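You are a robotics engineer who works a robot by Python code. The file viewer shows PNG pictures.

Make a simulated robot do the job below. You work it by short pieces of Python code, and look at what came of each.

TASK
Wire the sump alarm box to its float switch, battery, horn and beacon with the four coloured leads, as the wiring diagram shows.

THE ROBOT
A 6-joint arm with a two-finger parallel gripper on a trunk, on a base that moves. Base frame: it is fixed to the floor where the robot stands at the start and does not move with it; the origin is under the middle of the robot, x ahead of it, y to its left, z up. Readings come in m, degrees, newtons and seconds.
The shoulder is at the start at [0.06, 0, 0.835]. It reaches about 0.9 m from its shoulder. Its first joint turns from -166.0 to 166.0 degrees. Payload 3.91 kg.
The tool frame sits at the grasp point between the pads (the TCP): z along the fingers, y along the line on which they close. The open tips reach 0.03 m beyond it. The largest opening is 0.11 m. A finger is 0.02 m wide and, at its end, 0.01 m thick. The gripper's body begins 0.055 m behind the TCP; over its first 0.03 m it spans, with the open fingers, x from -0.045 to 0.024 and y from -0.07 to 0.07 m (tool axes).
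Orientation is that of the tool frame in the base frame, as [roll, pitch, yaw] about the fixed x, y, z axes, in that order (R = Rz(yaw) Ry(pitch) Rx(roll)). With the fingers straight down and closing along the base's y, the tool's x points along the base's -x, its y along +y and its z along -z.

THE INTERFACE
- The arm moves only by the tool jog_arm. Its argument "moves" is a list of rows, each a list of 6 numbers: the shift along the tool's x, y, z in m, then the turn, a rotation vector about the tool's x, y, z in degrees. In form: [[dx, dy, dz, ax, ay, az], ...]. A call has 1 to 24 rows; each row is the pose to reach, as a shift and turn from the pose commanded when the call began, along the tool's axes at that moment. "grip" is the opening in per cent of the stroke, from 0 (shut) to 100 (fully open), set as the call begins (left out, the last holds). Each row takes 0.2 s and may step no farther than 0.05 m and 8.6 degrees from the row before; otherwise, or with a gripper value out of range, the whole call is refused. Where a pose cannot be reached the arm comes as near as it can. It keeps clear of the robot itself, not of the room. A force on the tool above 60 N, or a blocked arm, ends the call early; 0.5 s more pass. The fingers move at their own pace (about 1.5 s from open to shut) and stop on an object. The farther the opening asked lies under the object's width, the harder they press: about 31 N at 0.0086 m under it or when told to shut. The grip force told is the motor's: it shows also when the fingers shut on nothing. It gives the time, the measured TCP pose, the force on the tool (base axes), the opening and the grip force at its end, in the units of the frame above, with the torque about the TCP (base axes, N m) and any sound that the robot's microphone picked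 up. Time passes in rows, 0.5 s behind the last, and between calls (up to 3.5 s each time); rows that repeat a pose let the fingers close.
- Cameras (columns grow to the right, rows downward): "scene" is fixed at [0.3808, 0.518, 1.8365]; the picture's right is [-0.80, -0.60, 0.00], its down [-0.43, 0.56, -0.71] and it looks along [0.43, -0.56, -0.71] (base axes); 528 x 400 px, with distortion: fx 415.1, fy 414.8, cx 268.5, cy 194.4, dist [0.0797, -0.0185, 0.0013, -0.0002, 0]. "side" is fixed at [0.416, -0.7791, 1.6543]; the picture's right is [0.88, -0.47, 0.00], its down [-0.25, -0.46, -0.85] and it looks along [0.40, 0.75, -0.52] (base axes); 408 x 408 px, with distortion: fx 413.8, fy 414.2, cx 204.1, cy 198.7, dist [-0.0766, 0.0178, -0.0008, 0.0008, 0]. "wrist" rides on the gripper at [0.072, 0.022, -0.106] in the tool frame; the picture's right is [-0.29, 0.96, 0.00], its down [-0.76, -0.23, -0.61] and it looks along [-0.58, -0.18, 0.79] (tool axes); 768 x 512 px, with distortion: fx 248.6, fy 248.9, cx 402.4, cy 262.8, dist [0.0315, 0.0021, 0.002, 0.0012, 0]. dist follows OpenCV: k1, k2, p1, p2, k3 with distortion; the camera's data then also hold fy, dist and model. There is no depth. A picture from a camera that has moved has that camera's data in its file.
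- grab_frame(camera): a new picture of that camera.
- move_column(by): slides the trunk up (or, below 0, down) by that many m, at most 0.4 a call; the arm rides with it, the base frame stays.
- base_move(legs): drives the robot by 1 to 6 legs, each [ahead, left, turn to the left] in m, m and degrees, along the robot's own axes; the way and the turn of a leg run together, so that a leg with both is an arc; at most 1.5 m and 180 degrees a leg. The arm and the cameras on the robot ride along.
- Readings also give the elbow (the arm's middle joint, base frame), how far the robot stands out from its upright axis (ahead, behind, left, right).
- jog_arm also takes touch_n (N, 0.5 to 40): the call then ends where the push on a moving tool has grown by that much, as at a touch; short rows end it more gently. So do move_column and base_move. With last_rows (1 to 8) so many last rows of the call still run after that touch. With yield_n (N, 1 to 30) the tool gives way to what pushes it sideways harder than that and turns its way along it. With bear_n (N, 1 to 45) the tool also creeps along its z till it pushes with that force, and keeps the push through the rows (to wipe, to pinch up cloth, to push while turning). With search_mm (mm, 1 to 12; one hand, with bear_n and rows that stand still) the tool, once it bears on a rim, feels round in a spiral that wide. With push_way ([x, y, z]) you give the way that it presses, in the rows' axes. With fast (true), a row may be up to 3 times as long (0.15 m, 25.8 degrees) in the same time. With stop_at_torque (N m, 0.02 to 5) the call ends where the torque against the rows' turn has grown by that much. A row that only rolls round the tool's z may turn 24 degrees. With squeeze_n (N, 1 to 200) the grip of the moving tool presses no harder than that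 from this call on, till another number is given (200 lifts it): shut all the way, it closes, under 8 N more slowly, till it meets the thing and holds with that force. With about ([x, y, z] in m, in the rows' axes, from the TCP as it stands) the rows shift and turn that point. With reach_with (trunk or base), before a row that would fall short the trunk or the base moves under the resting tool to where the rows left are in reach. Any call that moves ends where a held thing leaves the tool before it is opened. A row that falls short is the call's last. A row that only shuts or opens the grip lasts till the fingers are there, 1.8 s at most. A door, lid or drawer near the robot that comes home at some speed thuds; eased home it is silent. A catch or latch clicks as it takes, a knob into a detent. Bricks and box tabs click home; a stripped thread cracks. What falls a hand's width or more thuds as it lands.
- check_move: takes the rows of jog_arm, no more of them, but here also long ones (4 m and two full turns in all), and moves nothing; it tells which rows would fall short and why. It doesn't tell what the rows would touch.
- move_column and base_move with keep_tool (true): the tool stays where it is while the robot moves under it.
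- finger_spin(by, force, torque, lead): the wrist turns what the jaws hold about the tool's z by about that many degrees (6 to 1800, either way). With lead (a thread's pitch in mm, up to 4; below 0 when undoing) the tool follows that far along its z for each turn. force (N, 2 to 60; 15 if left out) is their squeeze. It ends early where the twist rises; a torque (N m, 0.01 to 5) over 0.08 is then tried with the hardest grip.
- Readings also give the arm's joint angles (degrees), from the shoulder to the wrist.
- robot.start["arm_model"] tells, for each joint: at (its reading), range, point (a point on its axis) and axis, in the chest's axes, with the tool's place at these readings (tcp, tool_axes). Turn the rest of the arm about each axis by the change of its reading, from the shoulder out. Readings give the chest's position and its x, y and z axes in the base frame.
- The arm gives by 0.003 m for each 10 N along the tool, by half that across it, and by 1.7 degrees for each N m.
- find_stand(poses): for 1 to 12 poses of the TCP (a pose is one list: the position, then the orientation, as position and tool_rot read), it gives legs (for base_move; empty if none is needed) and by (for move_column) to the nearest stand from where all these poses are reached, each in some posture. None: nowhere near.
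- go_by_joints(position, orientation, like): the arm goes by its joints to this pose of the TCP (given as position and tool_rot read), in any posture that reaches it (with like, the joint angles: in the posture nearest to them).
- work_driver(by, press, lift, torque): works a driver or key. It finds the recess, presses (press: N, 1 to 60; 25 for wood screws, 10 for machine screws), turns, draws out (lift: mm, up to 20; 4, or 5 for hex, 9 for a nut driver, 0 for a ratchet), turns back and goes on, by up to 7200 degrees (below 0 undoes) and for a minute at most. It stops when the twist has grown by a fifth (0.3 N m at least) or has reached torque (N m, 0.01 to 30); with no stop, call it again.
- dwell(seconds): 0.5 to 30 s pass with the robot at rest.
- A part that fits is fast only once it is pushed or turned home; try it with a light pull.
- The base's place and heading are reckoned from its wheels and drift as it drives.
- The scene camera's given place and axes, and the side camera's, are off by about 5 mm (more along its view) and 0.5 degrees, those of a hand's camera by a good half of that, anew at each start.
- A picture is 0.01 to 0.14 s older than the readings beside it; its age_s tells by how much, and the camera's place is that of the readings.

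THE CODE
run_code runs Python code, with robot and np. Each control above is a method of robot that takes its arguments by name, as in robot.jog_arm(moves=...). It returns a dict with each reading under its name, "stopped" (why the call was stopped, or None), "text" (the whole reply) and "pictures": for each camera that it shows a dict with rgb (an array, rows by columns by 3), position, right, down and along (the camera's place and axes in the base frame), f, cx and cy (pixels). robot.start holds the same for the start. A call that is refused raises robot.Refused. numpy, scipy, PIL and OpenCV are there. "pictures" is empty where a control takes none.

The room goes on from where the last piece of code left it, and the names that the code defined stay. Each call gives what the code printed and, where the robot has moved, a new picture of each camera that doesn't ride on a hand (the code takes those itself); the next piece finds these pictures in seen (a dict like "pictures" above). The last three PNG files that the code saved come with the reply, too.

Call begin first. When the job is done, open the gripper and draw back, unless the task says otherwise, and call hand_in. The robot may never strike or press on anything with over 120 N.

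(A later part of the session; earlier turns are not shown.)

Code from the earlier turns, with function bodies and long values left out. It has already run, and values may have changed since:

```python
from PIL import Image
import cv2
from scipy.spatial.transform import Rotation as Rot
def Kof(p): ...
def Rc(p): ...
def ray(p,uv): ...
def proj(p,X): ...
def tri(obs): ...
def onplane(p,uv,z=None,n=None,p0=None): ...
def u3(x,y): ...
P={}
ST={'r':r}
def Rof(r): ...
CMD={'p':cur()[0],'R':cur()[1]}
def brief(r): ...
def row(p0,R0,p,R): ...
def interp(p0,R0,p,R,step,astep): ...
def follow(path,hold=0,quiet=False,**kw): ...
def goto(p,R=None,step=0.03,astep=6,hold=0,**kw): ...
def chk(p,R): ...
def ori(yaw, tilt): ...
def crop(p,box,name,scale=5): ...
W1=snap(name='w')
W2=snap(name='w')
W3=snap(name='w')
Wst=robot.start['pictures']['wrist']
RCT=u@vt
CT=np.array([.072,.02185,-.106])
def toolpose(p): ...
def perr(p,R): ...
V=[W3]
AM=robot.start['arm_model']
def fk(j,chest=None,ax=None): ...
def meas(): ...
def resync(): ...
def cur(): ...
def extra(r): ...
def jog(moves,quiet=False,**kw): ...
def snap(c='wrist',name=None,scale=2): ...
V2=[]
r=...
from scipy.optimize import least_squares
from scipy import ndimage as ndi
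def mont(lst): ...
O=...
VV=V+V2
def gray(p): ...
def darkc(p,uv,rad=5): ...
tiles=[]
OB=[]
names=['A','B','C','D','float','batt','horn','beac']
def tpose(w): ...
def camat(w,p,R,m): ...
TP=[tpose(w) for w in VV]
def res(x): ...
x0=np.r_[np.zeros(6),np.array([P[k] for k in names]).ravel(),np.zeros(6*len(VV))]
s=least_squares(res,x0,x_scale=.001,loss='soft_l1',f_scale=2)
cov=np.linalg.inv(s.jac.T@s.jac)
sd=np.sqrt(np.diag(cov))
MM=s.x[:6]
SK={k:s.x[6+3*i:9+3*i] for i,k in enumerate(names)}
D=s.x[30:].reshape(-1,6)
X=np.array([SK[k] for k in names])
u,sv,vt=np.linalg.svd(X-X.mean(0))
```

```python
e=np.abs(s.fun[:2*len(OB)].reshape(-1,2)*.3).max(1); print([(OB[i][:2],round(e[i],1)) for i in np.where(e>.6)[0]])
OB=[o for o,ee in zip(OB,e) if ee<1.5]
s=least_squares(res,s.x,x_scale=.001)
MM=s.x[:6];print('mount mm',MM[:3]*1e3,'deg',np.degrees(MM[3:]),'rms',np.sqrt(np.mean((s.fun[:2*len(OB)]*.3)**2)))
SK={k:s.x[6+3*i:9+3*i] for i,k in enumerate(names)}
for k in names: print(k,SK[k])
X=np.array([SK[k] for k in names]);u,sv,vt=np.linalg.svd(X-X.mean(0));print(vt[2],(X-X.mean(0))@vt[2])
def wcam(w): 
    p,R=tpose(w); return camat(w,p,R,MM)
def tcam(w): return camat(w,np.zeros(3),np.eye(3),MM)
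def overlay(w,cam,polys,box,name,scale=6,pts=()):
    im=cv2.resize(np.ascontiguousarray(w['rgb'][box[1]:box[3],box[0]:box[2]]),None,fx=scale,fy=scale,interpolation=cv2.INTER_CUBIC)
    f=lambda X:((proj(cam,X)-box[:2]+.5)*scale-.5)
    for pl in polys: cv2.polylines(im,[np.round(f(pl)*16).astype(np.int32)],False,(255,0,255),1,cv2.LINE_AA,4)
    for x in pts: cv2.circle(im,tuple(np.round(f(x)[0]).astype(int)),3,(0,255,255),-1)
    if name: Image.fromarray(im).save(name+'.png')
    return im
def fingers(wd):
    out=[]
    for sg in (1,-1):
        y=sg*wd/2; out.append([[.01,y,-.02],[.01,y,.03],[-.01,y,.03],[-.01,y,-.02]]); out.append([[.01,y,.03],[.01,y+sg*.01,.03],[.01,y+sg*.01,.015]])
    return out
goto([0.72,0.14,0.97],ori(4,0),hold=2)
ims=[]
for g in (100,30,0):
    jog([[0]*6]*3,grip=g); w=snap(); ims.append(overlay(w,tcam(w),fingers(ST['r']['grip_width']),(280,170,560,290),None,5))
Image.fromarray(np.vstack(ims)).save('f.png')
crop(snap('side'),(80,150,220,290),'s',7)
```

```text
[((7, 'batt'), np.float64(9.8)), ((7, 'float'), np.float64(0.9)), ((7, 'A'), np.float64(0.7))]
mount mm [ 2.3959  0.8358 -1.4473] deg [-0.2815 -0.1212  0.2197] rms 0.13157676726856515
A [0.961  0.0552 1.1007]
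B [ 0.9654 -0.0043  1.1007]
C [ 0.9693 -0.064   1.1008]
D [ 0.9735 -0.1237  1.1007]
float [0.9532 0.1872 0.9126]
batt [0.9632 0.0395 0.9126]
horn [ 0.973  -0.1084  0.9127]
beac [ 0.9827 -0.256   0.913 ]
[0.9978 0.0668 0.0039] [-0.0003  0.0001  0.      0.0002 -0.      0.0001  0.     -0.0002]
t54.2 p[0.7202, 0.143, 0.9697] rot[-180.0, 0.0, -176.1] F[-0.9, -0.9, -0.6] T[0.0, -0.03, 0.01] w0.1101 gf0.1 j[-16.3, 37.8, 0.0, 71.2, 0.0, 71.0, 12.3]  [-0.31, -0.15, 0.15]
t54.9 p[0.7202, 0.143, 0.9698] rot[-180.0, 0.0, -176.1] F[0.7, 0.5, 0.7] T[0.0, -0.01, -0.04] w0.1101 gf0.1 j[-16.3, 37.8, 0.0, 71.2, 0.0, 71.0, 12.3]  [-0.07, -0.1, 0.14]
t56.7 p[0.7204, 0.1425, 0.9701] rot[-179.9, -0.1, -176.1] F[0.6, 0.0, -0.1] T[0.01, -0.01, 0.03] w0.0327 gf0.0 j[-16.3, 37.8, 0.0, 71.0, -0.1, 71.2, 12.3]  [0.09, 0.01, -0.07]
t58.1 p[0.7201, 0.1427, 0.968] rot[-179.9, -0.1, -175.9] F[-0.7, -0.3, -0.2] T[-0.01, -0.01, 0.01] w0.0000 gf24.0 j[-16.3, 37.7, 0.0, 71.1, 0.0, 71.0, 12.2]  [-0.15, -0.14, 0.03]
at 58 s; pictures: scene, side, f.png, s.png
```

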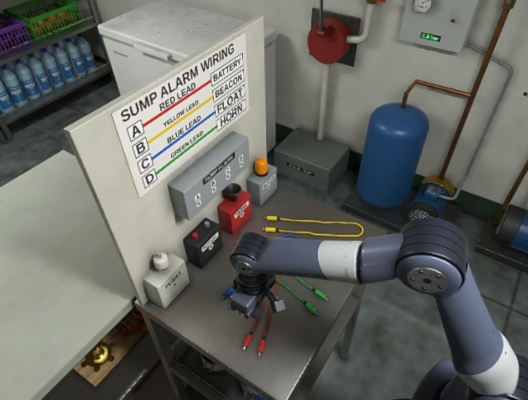

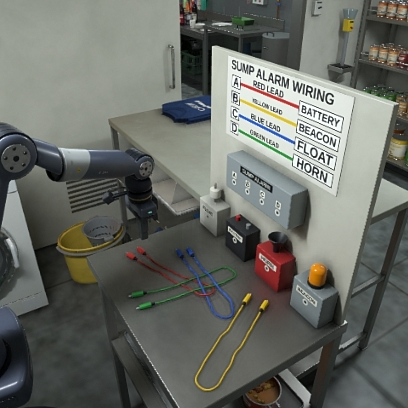

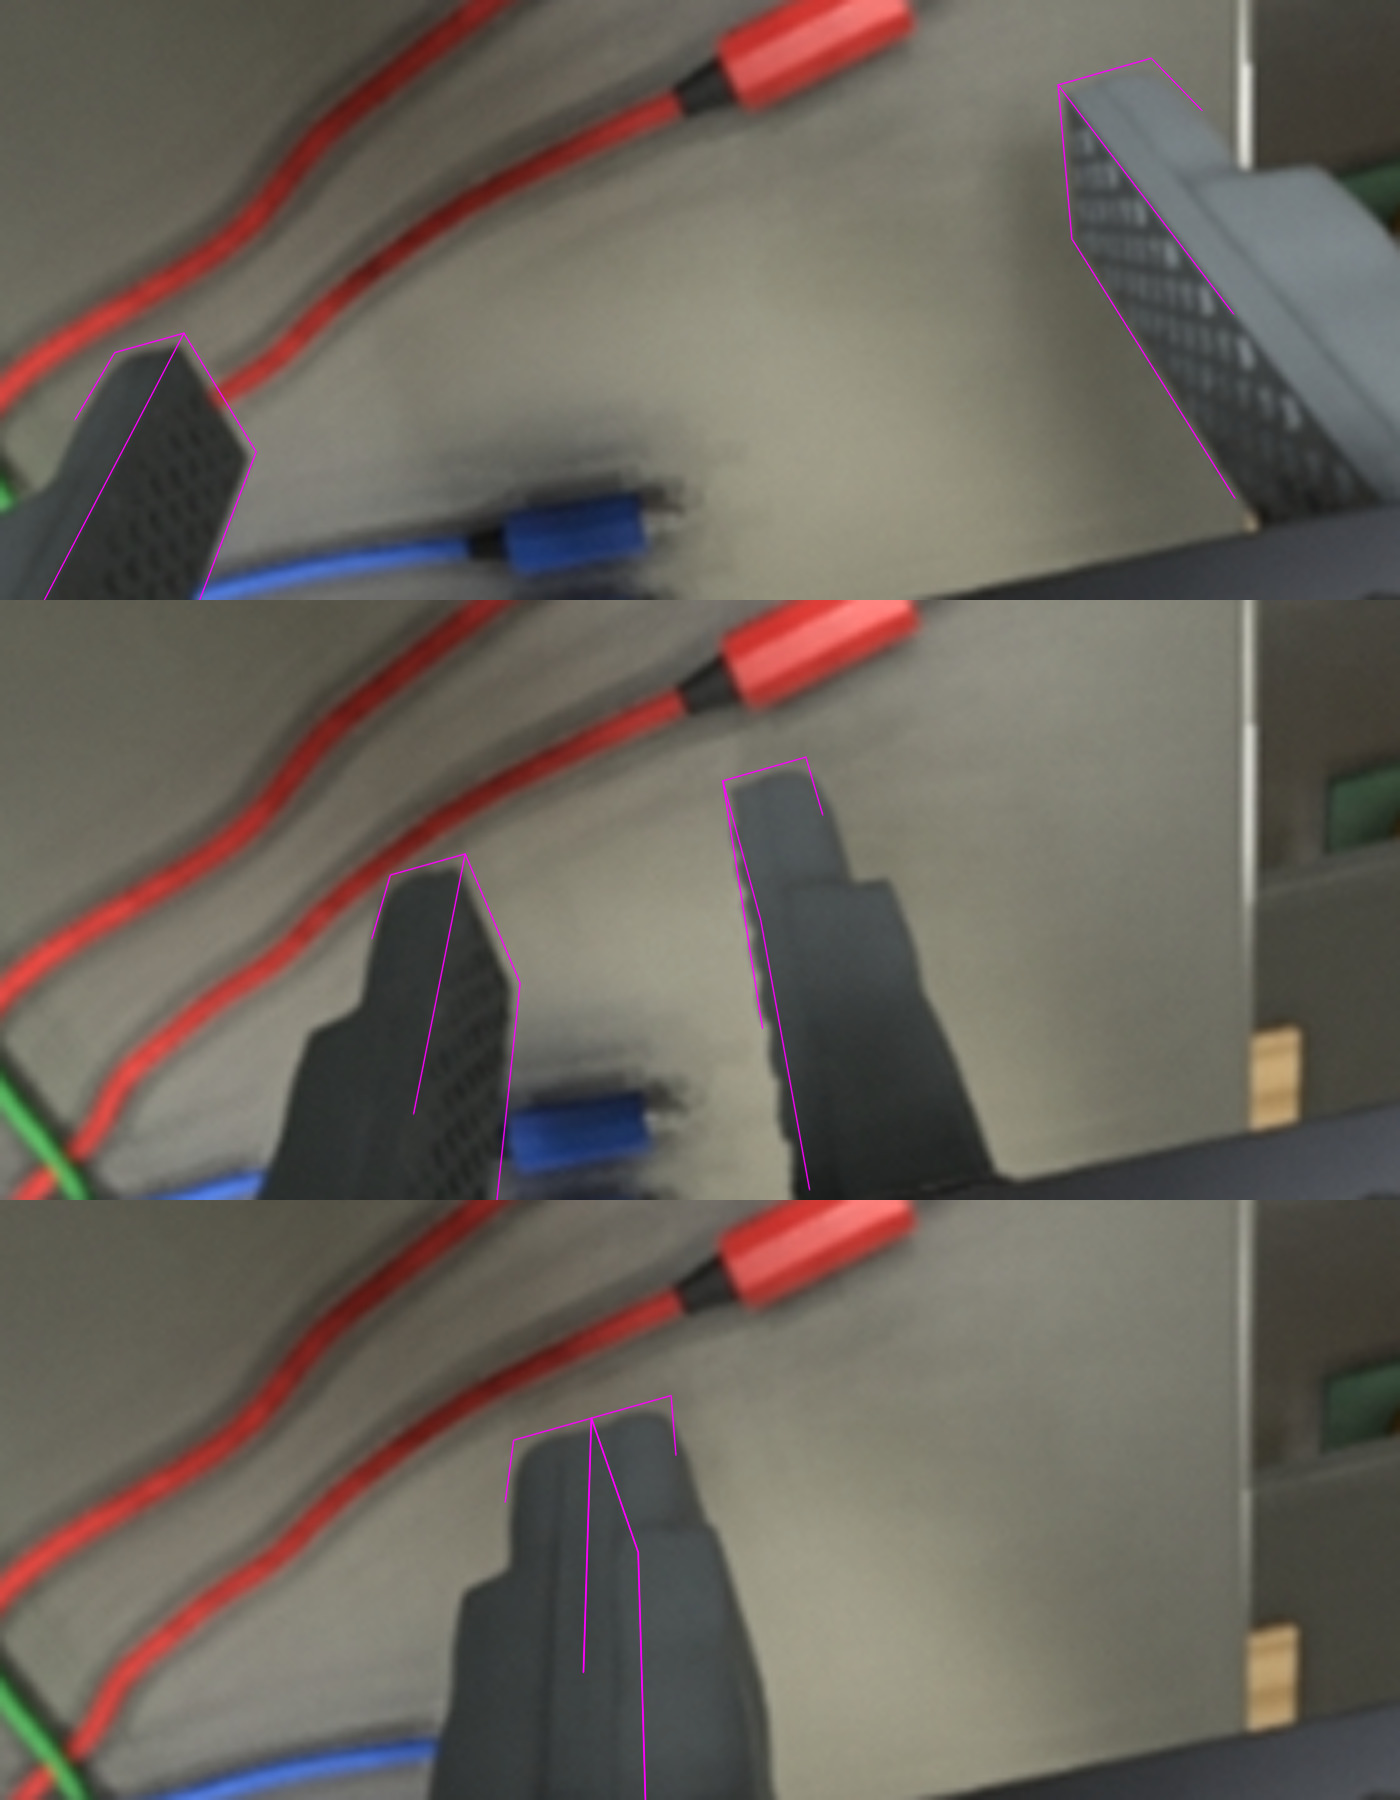

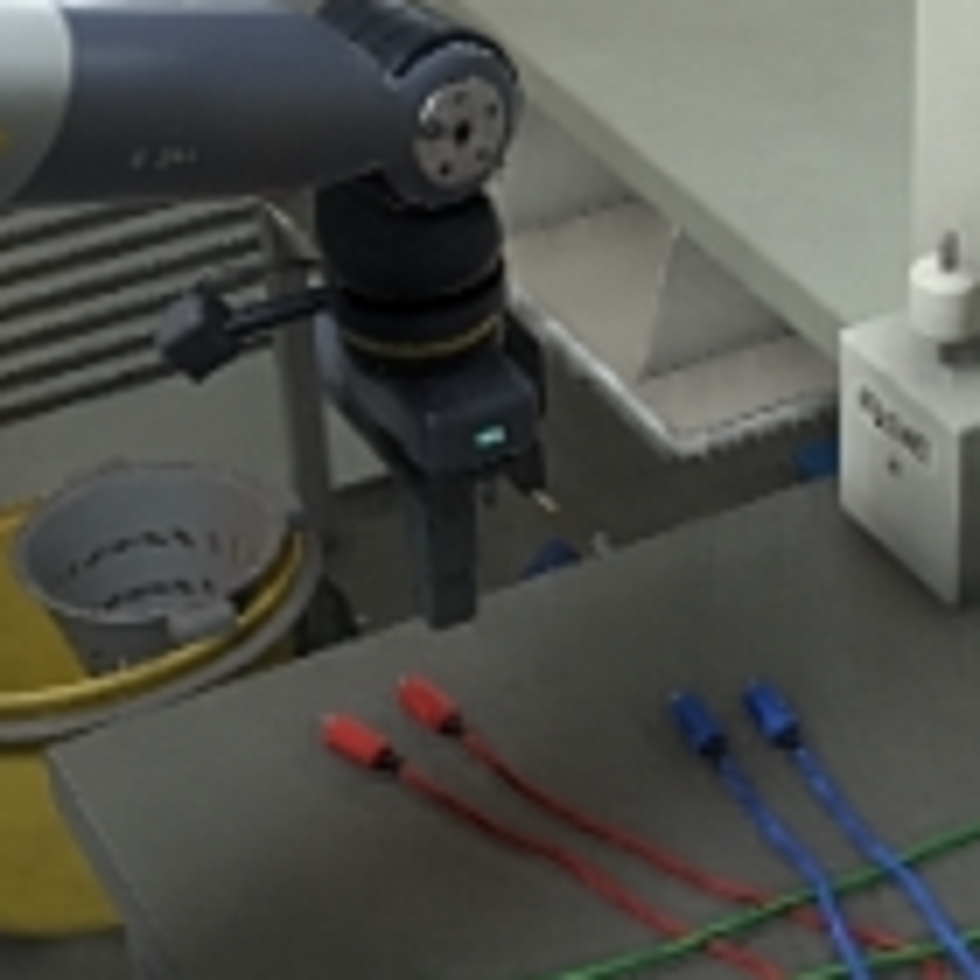

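```python
def settle(p,R,tol=0.0007,n=3):
    for i in range(n):
        pm,Rm=meas(); e=np.array(p)-pm; er=Rot.from_matrix(R@Rm.T)
        if np.linalg.norm(e)<tol*1.6 and np.degrees(er.magnitude())<0.4: break
        pc,Rcm=cur(); jog([row(pc,Rcm,pc+e,er.as_matrix()@Rcm)]*2,quiet=True)
    return perrm(p,R)
def perrm(p,R):
    p0,R0=meas(); return np.round((p0-p)*1000,1), np.round(np.degrees(Rot.from_matrix(R0@R.T).as_rotvec()),2)
goto([0.77,0.19,0.915],ori(4,0),hold=1)
r=goto([0.77,0.19,0.88],step=0.0015,touch_n=3); print(meas()[0])
r=robot.dwell(seconds=0.6);ST['r']=r;print(r['text'])
goto([0.77,0.19,0.93],hold=1)
jog([[0]*6],grip=100)
goto([0.74,0.17,0.92],ori(4,0),hold=2); Q1=snap()
goto([0.69,0.23,0.92],ori(90,0),hold=2); Q2=snap()
Image.fromarray(np.vstack([Q1['rgb'][:300,150:700],Q2['rgb'][:300,150:700]])).resize((1650,1800),Image.BICUBIC).save('m.png')
```

```text
t59.2 p[0.7721, 0.1895, 0.9168] rot[-179.8, -0.1, -175.9] F[-0.2, -0.5, -0.2] T[0.0, 0.0, 0.0] w0.0000 gf24.0 j[-19.4, 50.8, 0.0, 58.2, -0.1, 71.1, 15.4]  
t63.8 p[0.7693, 0.19, 0.8896] rot[-179.8, -0.1, -175.9] F[0.2, -0.4, 1.2] T[-0.05, 0.0, -0.01] w0.0000 gf24.1 j[-19.5, 52.5, 0.0, 59.9, 0.0, 67.6, 15.5] STOP stopped in row 21: the force on the tool changed by as much as was asked; the commanded pose now lies on the row's line, as far along as the tool got  stopped in row 21: the force on the tool changed by as much as was asked; the commanded pose now lies on the row's line, as far along as the tool got
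[0.7699 0.19   0.8907]
time: 64.4
position: [0.7693, 0.1901, 0.8896]
tool_rot: [-179.9, -0.1, -175.9]
force: [-0.2, -0.2, -0.4]
mean force: [-0.15, -0.23, -0.04]
wrist_torque: [0.03, 0.02, 0.0]
grip_width: 0.0
grip_force: 24.0
joint angles: [-19.5, 52.5, 0.0, 59.9, 0.0, 67.6, 15.5]
elbow: [0.4831, 0.0876, 1.2496]
trunk travel left (down, up): [-0.446, 0.144]
robot x, y, heading: [0.1706, -0.0038, -0.0]
stands out: [0.648, 0.296, 0.296, 0.296]
chest position: [0.1746, 0.0004, 1.0069]
chest axes: [[1.0, -0.0011, -0.0011], [0.0011, 1.0, -0.0009], [0.0011, 0.0009, 1.0]]
t65.2 p[0.7683, 0.1899, 0.9294] rot[-179.9, 0.0, -175.9] F[-0.5, -0.3, 0.1] T[-0.02, 0.0, 0.01] w0.0000 gf24.4 j[-19.6, 49.5, 0.0, 58.0, 0.0, 72.3, 15.6]  
t66.7 p[0.7686, 0.1904, 0.9293] rot[-179.8, 0.0, -175.9] F[-0.1, 0.0, -0.4] T[-0.01, -0.01, -0.01] w0.1102 gf0.1 j[-19.6, 49.5, 0.0, 58.0, -0.1, 72.4, 15.6]  [0.01, -0.02, 0.07]
t67.6 p[0.7393, 0.1712, 0.9195] rot[-179.9, 0.0, -175.9] F[0.5, 0.5, 0.1] T[0.0, 0.06, 0.01] w0.1102 gf0.0 j[-18.6, 45.0, 0.0, 68.1, 0.0, 66.8, 14.6]  [-0.72, -0.73, -0.21]
t71.1 p[0.6906, 0.2301, 0.9198] rot[-179.9, 0.0, -89.8] F[-0.6, -0.2, 0.8] T[-0.01, 0.01, 0.03] w0.1102 gf0.0 j[-26.7, 41.9, 0.0, 73.5, -0.1, 64.3, -63.5]  [0.24, 0.19, -0.4]
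at 71 s; pictures: scene, side, m.png
```

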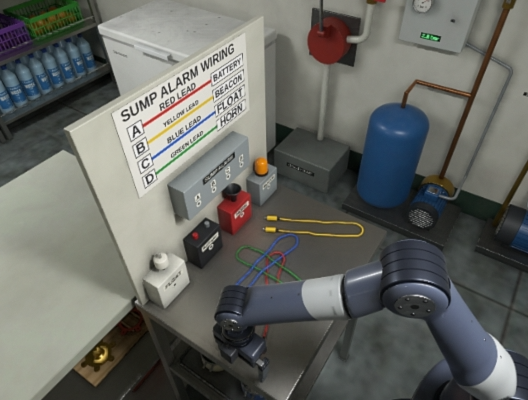

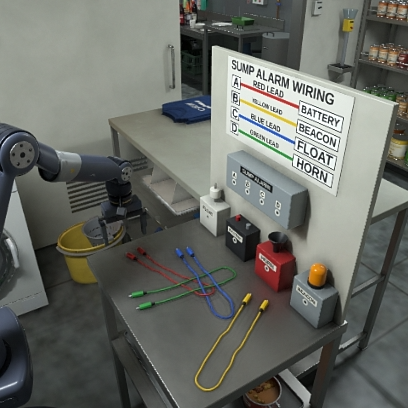

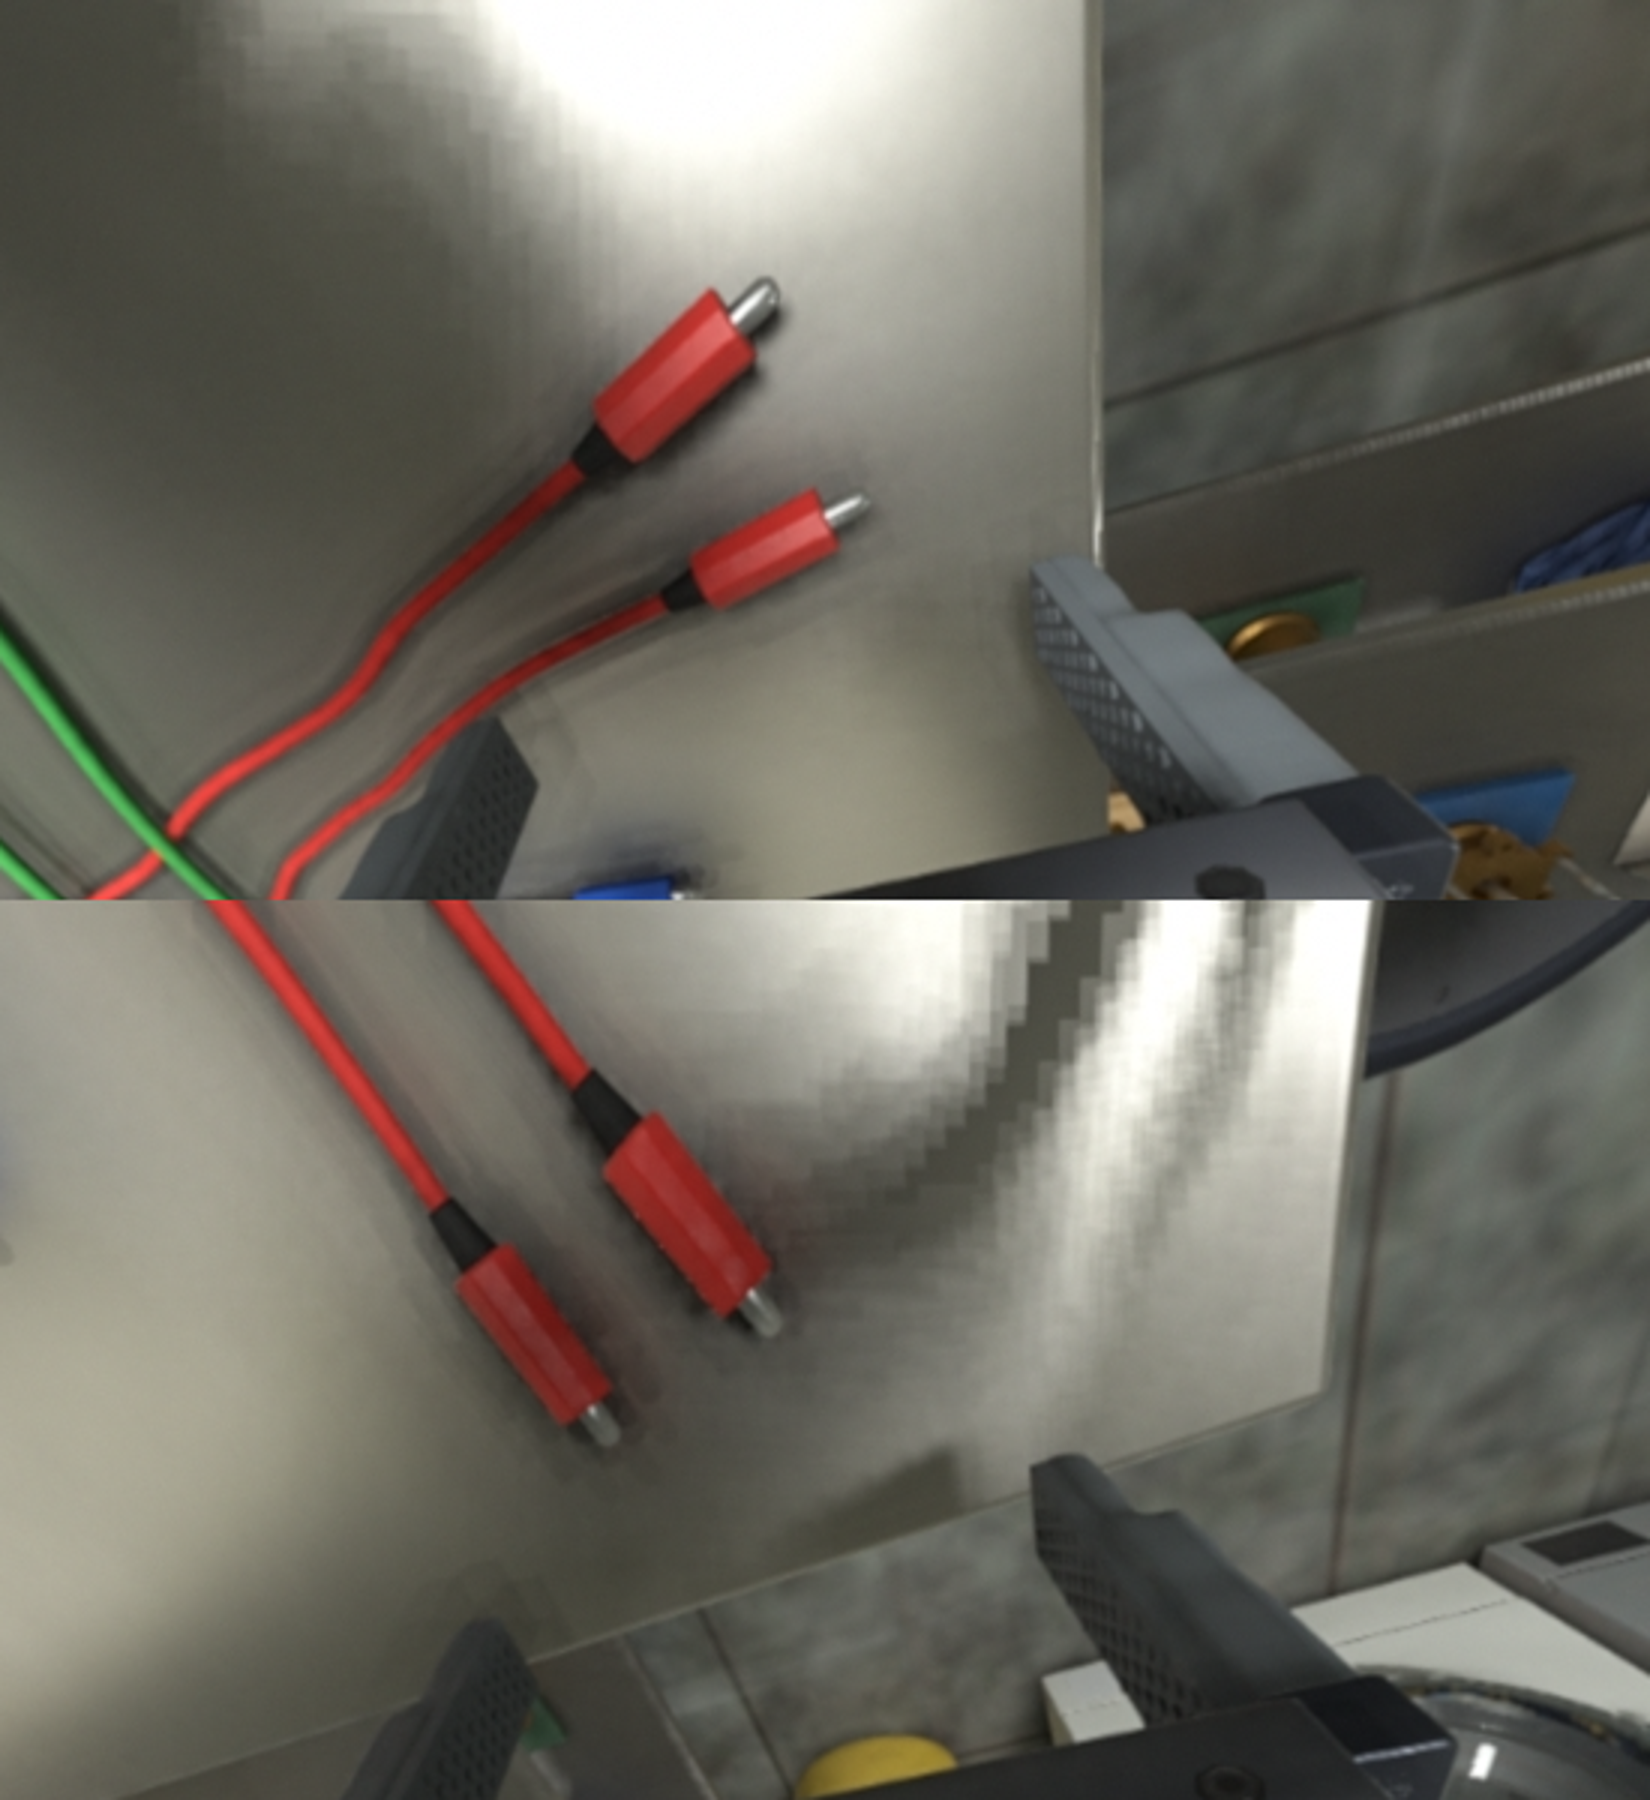

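```python
def q(x,y,i): return ((x+.5)/3-.5+150,(y-900*i+.5)/3-.5)
c1,c2=wcam(Q1),wcam(Q2)
F={}
for k,a,b in [('tip2',(776,282),(774,1334)),('boot2',(578,471),(582,1080)),('tip1',(869,498),(612,1444)),('boot1',(664,604),(440,1206))]:
    F[k],e=tri([(c1,q(*a,0)),(c2,q(*b,1))]);print(k,F[k],np.round(e,4))
print(np.linalg.norm(F['tip1']-F['boot1']),np.linalg.norm(F['tip2']-F['boot2']))
def axv(yaw,pitch=0): 
    y,p=np.radians([yaw,pitch]); return np.array([np.cos(y)*np.cos(p),np.sin(y)*np.cos(p),np.sin(p)])
def ring(c,a,r,n=8,ph=np.pi/8):
    u=np.cross([0,0,1.],a) if abs(a[2])<.95 else np.cross([0,1.,0],a);u/=np.linalg.norm(u);v=np.cross(a,u);t=np.arange(n+1)*2*np.pi/n+ph
    return c+r*(np.outer(np.cos(t),u)+np.outer(np.sin(t),v))
G=dict(L=.032,R=.008,pin=.012,boot=.012)
def plugpoly(c,a):
    f=c+a*G['L']/2;b=c-a*G['L']/2
    return [ring(f,a,G['R']),ring(b,a,G['R']),[b-a*G['boot'],f+a*G['pin']],ring(b-a*G['boot'],a,.0033),ring(f+a*(G['pin']-.003),a,.003)]
pl=[]
for i in '12':
    a=F['tip'+i]-F['boot'+i];a/=np.linalg.norm(a);pl+=plugpoly((F['tip'+i]+F['boot'+i])/2,a)
Image.fromarray(np.vstack([overlay(Q1,c1,pl,(320,80,460,220),None,8),overlay(Q2,c2,pl,(280,50,420,190),None,8)])).save('m.png')
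```

```text
tip2 [0.6744 0.1891 0.8712] [0.0008 0.0008]
boot2 [0.6943 0.1447 0.8723] [0.0001 0.0001]
tip1 [0.7137 0.1999 0.8698] [0.0005 0.0005]
boot1 [0.7248 0.1528 0.8723] [0.0002 0.0002]
0.04849949761103927 0.04862154724982112
at 71 s; pictures: none, as the robot has not moved
```

View /workdir/runs/start0/m.png

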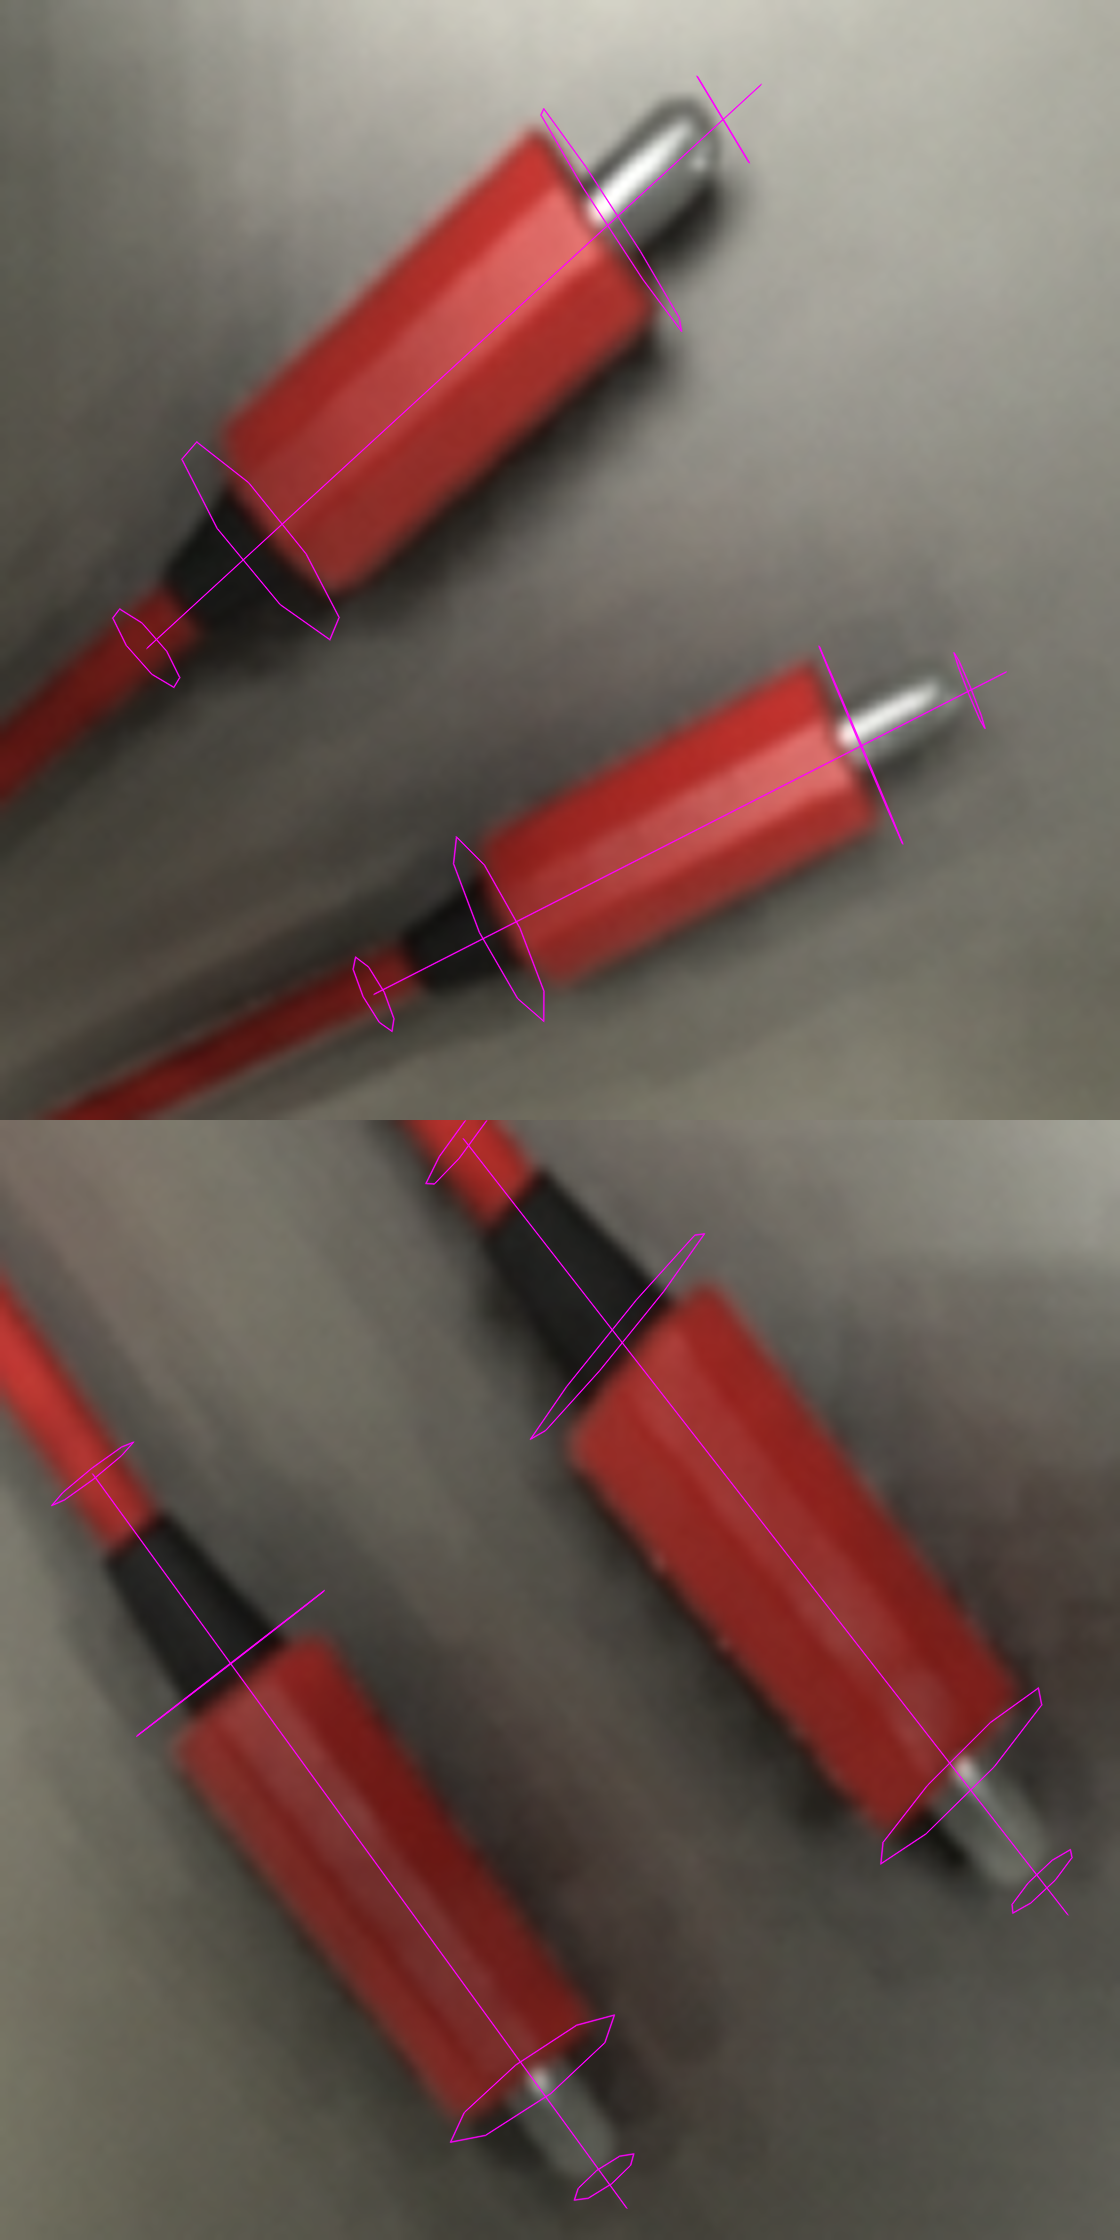

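```python
def chroma(rgb,col):
    a=rgb.astype(np.float32);R,Gc,B=a[...,0],a[...,1],a[...,2]
    return {'y':np.minimum(R,Gc*1.15)-B,'r':R-np.maximum(Gc,B),'b':B-np.maximum(R,Gc*.85),'g':Gc-np.maximum(R,B)}[col]
def contour(w,col,uv,half=45,up=4,frac=.5):
    x0,y0=max(0,int(uv[0])-half),max(0,int(uv[1])-half)
    sub=w['rgb'][y0:int(uv[1])+half,x0:int(uv[0])+half]
    c=cv2.resize(chroma(sub,col),None,fx=up,fy=up,interpolation=cv2.INTER_CUBIC)
    cu=(np.array(uv)-[x0,y0]+.5)*up-.5
    yy,xx=np.mgrid[0:c.shape[0],0:c.shape[1]];d2=(xx-cu[0])**2+(yy-cu[1])**2
    ref=np.percentile(c[d2<(7*up)**2],75)
    m=(c>frac*ref).astype(np.uint8); m=cv2.morphologyEx(m,cv2.MORPH_OPEN,np.ones((5,5),np.uint8))
    lab,n=ndi.label(m); i=lab.ravel()[np.argmin(np.where(m.ravel()>0,d2.ravel(),1e9))]
    cs,_=cv2.findContours((lab==i).astype(np.uint8),cv2.RETR_EXTERNAL,cv2.CHAIN_APPROX_NONE)
    pts=max(cs,key=len)[:,0].astype(float)
    pts=pts[np.linspace(0,len(pts)-1,80).astype(int)]
    return (pts+.5)/up-.5+[x0,y0]
def sdist(pts,hp):
    h=cv2.convexHull(hp.astype(np.float32),returnPoints=False)[:,0];H=hp[h];E=np.roll(H,-1,0)-H
    N=np.c_[E[:,1],-E[:,0]];N/=np.linalg.norm(N,axis=1)[:,None]+1e-12
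    if ((H.mean(0)-H)*N).sum(1).mean()>0:N=-N
    return ((pts[:,None]-H[None])*N[None]).sum(2).max(1)
def hullpts(cam,c,a,L,R): return proj(cam,np.vstack([ring(c+a*L/2,a,R,16)[:-1],ring(c-a*L/2,a,R,16)[:-1]]))
def fitmulti(ws,col,c0,yaw0):
    cams=[wcam(w) for w in ws]; cs=[contour(w,col,proj(cm,c0)[0]) for w,cm in zip(ws,cams)]
    f=lambda x:np.concatenate([sdist(p,hullpts(cm,x[:3],axv(x[3],x[4]),x[5],x[6])) for p,cm in zip(cs,cams)])
    s=least_squares(f,np.r_[c0,yaw0,0,.029,.0065],x_scale=[.001]*3+[2,2,.001,.001],loss='soft_l1',f_scale=.5)
    return s.x,np.median(np.abs(s.fun))
print(fitmulti([VV[i] for i in (0,1,2,3,4,6,7,10,11,13,14,16,17)],'y',onplane(wcam(VV[0]),(299,191),z=.868),60))
print(fitmulti([VV[i] for i in (0,1,2,3,4,6,7,10,11,13,14,15,16,17)],'y',onplane(wcam(VV[0]),(280,212),z=.868),60))
print(fitmulti([W2]+[VV[i] for i in (0,1,4,12,16,17)],'b',onplane(wcam(VV[0]),(550,83),z=.868),100))
print(fitmulti([W1,Q1,Q2],'r',(F['tip1']+F['boot1'])/2,103))
print(fitmulti([W1,Q1,Q2],'r',(F['tip2']+F['boot2'])/2,113))
```

```text
(array([ 0.8899, -0.1419,  0.8698, 33.2257,  1.294 ,  0.0287,  0.0064]), np.float64(0.5752373307259354))
(array([ 0.9156, -0.1829,  0.8691, 31.8177,  0.0834,  0.0288,  0.0063]), np.float64(0.5046385834619944))
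(array([ 0.8466,  0.1028,  0.8697, 90.8551,  3.307 ,  0.0261,  0.0065]), np.float64(0.8933481992838851))
(array([  0.719 ,   0.1765,   0.87  , 106.154 ,   1.0078,   0.0291,   0.0065]), np.float64(0.8041518719074969))
(array([  0.6843,   0.1669,   0.8674, 114.9434,  -3.3812,   0.0296,   0.0066]), np.float64(0.7552257973810433))
at 71 s; pictures: none, as the robot has not moved
```

```python
G.update(L=.029,R=.0065,pin=.0100,boot=.010)
ZT=.8626;ZA=.869;TILT=30;KC=np.array([.01,0,.029]);YAWP=3.83
import itertools
_n=itertools.count()
def save(im,name='v'):
    (im if isinstance(im,Image.Image) else Image.fromarray(im)).save('%s%d.png'%(name,next(_n)))
def plugpoly(c,a):
    f=c+a*G['L']/2;b=c-a*G['L']/2
    return [ring(f,a,G['R']),ring(b,a,G['R']),[b-a*G['boot'],f+a*G['pin']],ring(b-a*G['boot'],a,.003),ring(f+a*(G['pin']-.0025),a,.0025)]
def boxat(cam,X,h=45,v=None):
    u=proj(cam,X)[0];v=v or h;x=int(np.clip(u[0],h,768-h));y=int(np.clip(u[1],v,512-v));return (x-h,y-v,x+h,y+v)
def fitflat(w,col,c0,yaw0,z=ZA,uv=None):
    cm=wcam(w); pts=contour(w,col,proj(cm,c0)[0] if uv is None else uv)
    f=lambda x:sdist(pts,hullpts(cm,np.r_[x[:2],z],axv(x[2]),G['L'],G['R']))
    s=least_squares(f,np.r_[c0[:2],yaw0],x_scale=[.001,.001,2],loss='soft_l1',f_scale=.5)
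    c=np.r_[s.x[:2],z];print('plug',c,'yaw %.1f'%s.x[2],'res %.2f'%np.median(np.abs(s.fun)))
    return c,s.x[2],overlay(w,cm,plugpoly(c,axv(s.x[2])),boxat(cm,c,60,50),None,6)
def grasppose(c,yaw,h,tilt=TILT,back=.0075):
    R=ori(yaw,tilt);K=c-back*axv(yaw);K[2]=ZT+h
    return K-R@KC,R
def view(w): return np.array(Image.fromarray(w['rgb']).resize((1152,768),Image.BICUBIC))
goto([0.72,0.15,1.0],ori(60,10),grip=28,quiet=True)
c,yaw=np.array([0.9156,-0.1829,ZA]),32
p,R=grasppose(c,yaw,.035)
goto(p+[-.03,0,.05],R,quiet=True); goto(p,R,hold=2); print(settle(p,R))
w=snap(); c,yaw,im=fitflat(w,'y',c,yaw); save(im); save(view(w))
```

```text
t77.2 p[0.9064, -0.1926, 0.926] rot[179.7, 30.0, -148.1] F[0.4, 0.0, 1.3] T[0.01, -0.03, -0.04] w0.0310 gf0.1 j[22.7, 63.1, 0.0, 37.6, 27.4, 63.8, -63.8]  [0.6, -0.23, -0.23]
(array([-2.3,  2.6,  0.1]), array([-0.16, -0.24, -0.43]))
plug [ 0.9172 -0.1805  0.869 ] yaw 31.2 res 0.62
at 79 s; pictures: scene, side, v0.png, v1.png
```

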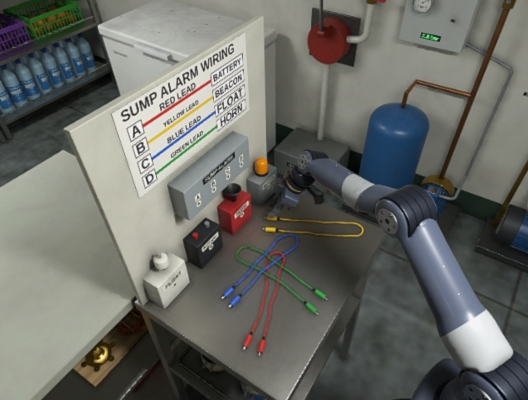

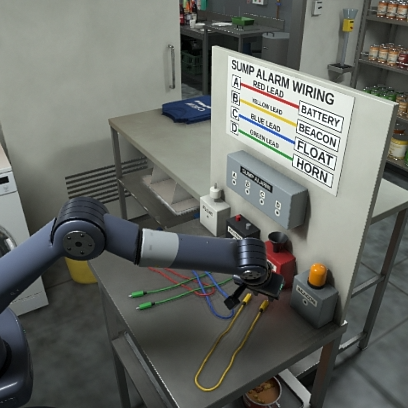

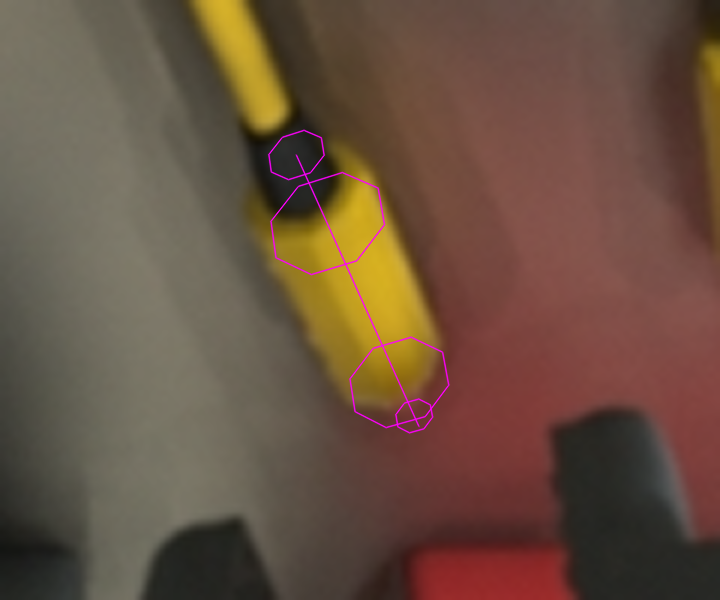

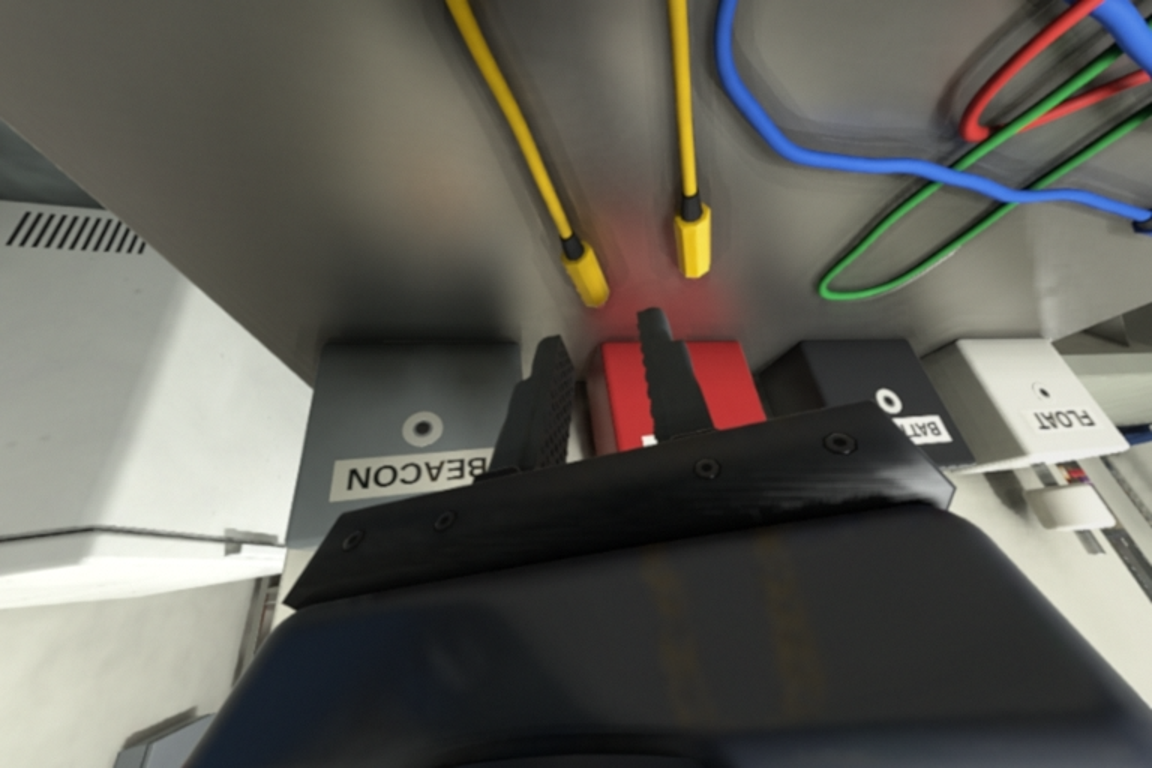

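```python
NP=axv(YAWP);LP=np.array([-NP[1],NP[0],0]);UP=np.array([0,0,1.])
def sockerr(w,k,pose=None,rad=None):
    cm=wcam(w) if pose is None else camat(w,*pose,MM)
    d=(SK[k]-cm['position'])@cm['along']; uv=darkc(w,proj(cm,SK[k])[0],rad=rad or max(3,min(6,248*.0042/d)))
    return onplane(cm,uv,n=NP,p0=SK[k])-SK[k],uv
pc,Rcm=cur(); print('cmd-target',(pc-p)*1e3, np.degrees(Rot.from_matrix(Rcm@R.T).as_rotvec()))
for d in [(0,0),(1,0),(2,0),(3,0),(2,0),(1,0),(0,0),(0,1),(0,2),(0,3),(0,2),(0,1),(0,0),(0,0),(0,0)]:
    goto(pc+(LP*d[0]+UP*d[1])*1e-3,Rcm,hold=1,quiet=True); w=snap()
    e,uv=sockerr(w,'beac',(pc,Rcm)); r=ST['r']
    print(d,'seen %.2f %.2f'%(-e@LP*1e3,-e@UP*1e3),'cam',((w['tp']-pc)*1e3).round(1),'read',((np.array(r['position'])-pc)*1e3).round(1),np.degrees(Rot.from_matrix(w['tR']@Rcm.T).as_rotvec()).round(2),r['joint angles'])
```

```text
cmd-target [-1.1058  2.4701  0.5607] [-0.3894  0.1448 -0.1973]
(0, 0) seen -0.32 -0.70 cam [-2.  -0.1 -0.5] read [-0.3  0.1 -1.3] [ 0.34 -0.31 -0.16] [22.4, 62.0, 0.0, 39.7, 27.2, 62.1, -63.5]
(1, 0) seen 0.32 -0.63 cam [-1.7  0.6 -0.5] read [ 0.   0.8 -1.3] [ 0.35 -0.3  -0.16] [22.3, 62.1, 0.0, 39.7, 27.2, 62.1, -63.4]
(2, 0) seen 1.21 -0.97 cam [-1.6  1.9 -0.4] read [-1.5  1.3 -1.7] [ 0.38 -0.28 -0.24] [22.3, 61.8, 0.0, 40.2, 27.2, 61.9, -63.5]
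(3, 0) seen 2.67 -0.56 cam [0.4 2.9 0.4] read [ 0.3  1.7 -1.1] [ 0.35 -0.34 -0.4 ] [22.1, 61.8, 0.0, 40.2, 27.2, 61.8, -63.4]
(2, 0) seen 1.98 -0.47 cam [-0.7  2.2 -0.8] read [ 0.4  1.6 -0.7] [ 0.33 -0.38 -0.23] [22.2, 61.8, 0.0, 40.1, 27.2, 61.9, -63.5]
(1, 0) seen 0.87 -0.36 cam [-0.5  0.9  0.6] read [ 0.1  1.7 -1.3] [ 0.21 -0.3  -0.25] [22.3, 61.8, 0.0, 40.1, 27.2, 62.0, -63.5]
(0, 0) seen 0.18 0.04 cam [-1.2  0.7 -0.7] read [0.  1.2 0.1] [ 0.29 -0.33 -0.24] [22.4, 61.9, 0.0, 39.9, 27.2, 62.1, -63.5]
(0, 1) seen 0.06 -0.24 cam [-1.7  0.7 -0.7] read [-0.5  1.2  0.1] [ 0.3  -0.31 -0.24] [22.4, 61.8, 0.0, 40.1, 27.2, 62.0, -63.6]
(0, 2) seen 0.03 1.41 cam [-0.6 -0.2  2.2] read [0.4 0.4 0.7] [ 0.28 -0.37 -0.23] [22.4, 61.8, 0.0, 39.8, 27.2, 62.2, -63.4]
(0, 3) seen -0.03 2.30 cam [-1.  -0.1  1.9] read [-0.3  0.3  2. ] [ 0.28 -0.39 -0.13] [22.4, 61.6, 0.0, 39.9, 27.2, 62.3, -63.4]
(0, 2) seen -0.11 1.50 cam [0.6 1.1 2. ] read [ 0.5 -0.2  1.7] [ 0.28 -0.36 -0.21] [22.4, 61.9, 0.0, 39.6, 27.1, 62.4, -63.4]
(0, 1) seen -0.72 0.57 cam [0.2 0.8 1.2] read [-0.1 -1.  -0.8] [ 0.3  -0.36 -0.35] [22.4, 61.9, 0.0, 39.7, 27.2, 62.3, -63.5]
(0, 0) seen -0.06 -0.31 cam [-0.2  0.6  0.5] read [ 1.  -0.3  0.2] [ 0.25 -0.26 -0.27] [22.4, 62.0, 0.0, 39.8, 27.2, 62.2, -63.5]
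(0, 0) seen -0.07 -0.31 cam [-0.3  0.6  0.5] read [ 1.  -0.3  0.2] [ 0.25 -0.26 -0.27] [22.4, 62.0, 0.0, 39.8, 27.2, 62.2, -63.5]
(0, 0) seen -0.09 -0.25 cam [-0.3  0.6  0.5] read [ 1.  -0.3  0.2] [ 0.25 -0.26 -0.27] [22.4, 62.0, 0.0, 39.8, 27.2, 62.2, -63.5]
at 88 s; pictures: scene, side
```

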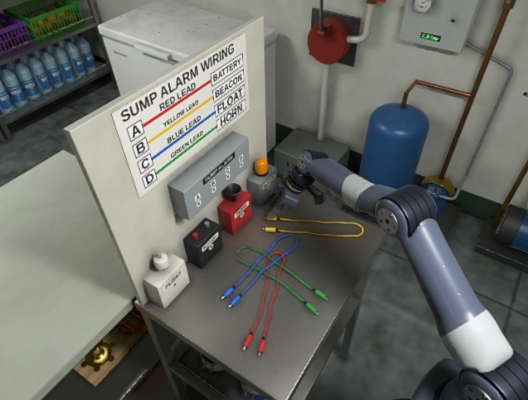

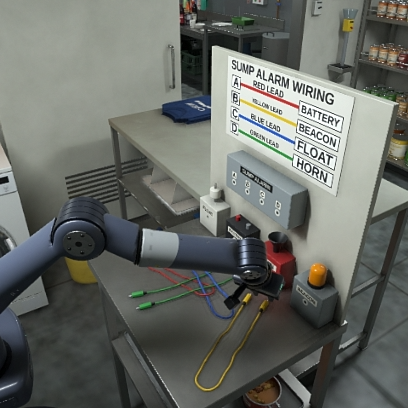

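```python
def inhull(pts,hp,mg=1.): return sdist(pts,hp)<mg
def silh(cam,c,a,n=70):
    hp=hullpts(cam,c,a,G['L'],G['R']);h=cv2.convexHull(hp.astype(np.float32),returnPoints=False)[:,0];H=hp[h];H=np.vstack([H,H[:1]])
    d=np.r_[0,np.cumsum(np.linalg.norm(np.diff(H,axis=0),axis=1))];t=np.linspace(0,d[-1],n,endpoint=False)
    S=np.c_[np.interp(t,d,H[:,0]),np.interp(t,d,H[:,1])];T=np.roll(S,-1,0)-np.roll(S,1,0);N=np.c_[T[:,1],-T[:,0]];N/=np.linalg.norm(N,axis=1)[:,None]
    if ((S-S.mean(0))*N).sum()<0:N=-N
    return S,N
def boothull(cam,c,a):
    b=c-a*G['L']/2;return proj(cam,np.vstack([ring(b,a,.0045),ring(b-a*.02,a,.003)]))
def edgefit(w,cam,col,par,x0,xs,prior=None,occ=None,rng=(5,3,2)):
    ch=chroma(w['rgb'],col); ch=np.clip(ch,0,None)**.75; x=np.array(x0,float)
    for rg in rng:
        c,a=par(x);S,N=silh(cam,c,a);keep=np.ones(len(S),bool)
        if (cam['position']-(c-a*G['L']/2))@a<0: keep&=~inhull(S,boothull(cam,c,a),1.)
        for o in (occ or []): keep&=~inhull(S,o,1.5)
        S,N=S[keep],N[keep];t=np.arange(-rg-1,rg+1.01,.25)
        Q=S[:,None]+N[:,None]*t[None,:,None];v=ndi.map_coordinates(ch,[Q[...,1],Q[...,0]],order=3,mode='nearest')
        g=-ndi.gaussian_filter1d(v,2,axis=1,order=1)[:,4:-4];i=g.argmax(1);E=S+N*t[4:-4][i][:,None];wt=np.clip(g.max(1)/np.percentile(g.max(1),60),0,1)
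        def f(x):
            c,a=par(x);r_=sdist(E,hullpts(cam,c,a,G['L'],G['R']))*wt
            return r_ if prior is None else np.r_[r_,(x-x0)/prior]
        s=least_squares(f,x,x_scale=xs,loss='soft_l1',f_scale=.4);x=s.x
    return x,np.median(np.abs(s.fun[:len(E)]))
def fitflat(w,col,c0,yaw0,z=ZA,rng=(6,4,3,2),cam=None):
    cm=cam or wcam(w)
    x,e=edgefit(w,cm,col,lambda x:(np.r_[x[:2],z],axv(x[2])),np.r_[c0[:2],yaw0],[.001,.001,2],rng=rng)
    c=np.r_[x[:2],z];print('plug',c,'yaw %.1f'%x[2],'res %.2f'%e)
    return c,x[2],overlay(w,cm,plugpoly(c,axv(x[2])),boxat(cm,c,50,45),None,6)
def tpose(w):
    if 'r' in w:
        r=w['r']; ps=[w['tp'],np.array(r['position'])];Rs=[w['tR'],Rof(r)]
        return np.mean(ps,0),Rot.from_matrix(Rs).mean().as_matrix()
    return w['tp'],w['tR']
c,yaw,im=fitflat(w,'y',np.array([0.9156,-0.1829,ZA]),32)
c_,y_,im2=fitflat(w,'y',np.array([0.8899,-0.1419,ZA]),33)
c_,y_,im3=fitflat(VV[14],'y',np.array([0.9156,-0.1829,ZA]),32)
c_,y_,im4=fitflat(VV[2],'y',np.array([0.9156,-0.1829,ZA]),32)
save(np.vstack([np.hstack([im,im2]),np.hstack([im3,im4])]))
```

```text
plug [ 0.9157 -0.1831  0.869 ] yaw 32.0 res 0.47
plug [ 0.8906 -0.142   0.869 ] yaw 32.2 res 0.37
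plug [ 0.916  -0.1826  0.869 ] yaw 31.5 res 0.24
plug [ 0.9175 -0.1844  0.869 ] yaw 31.4 res 0.25
at 88 s; pictures: v2.png
```

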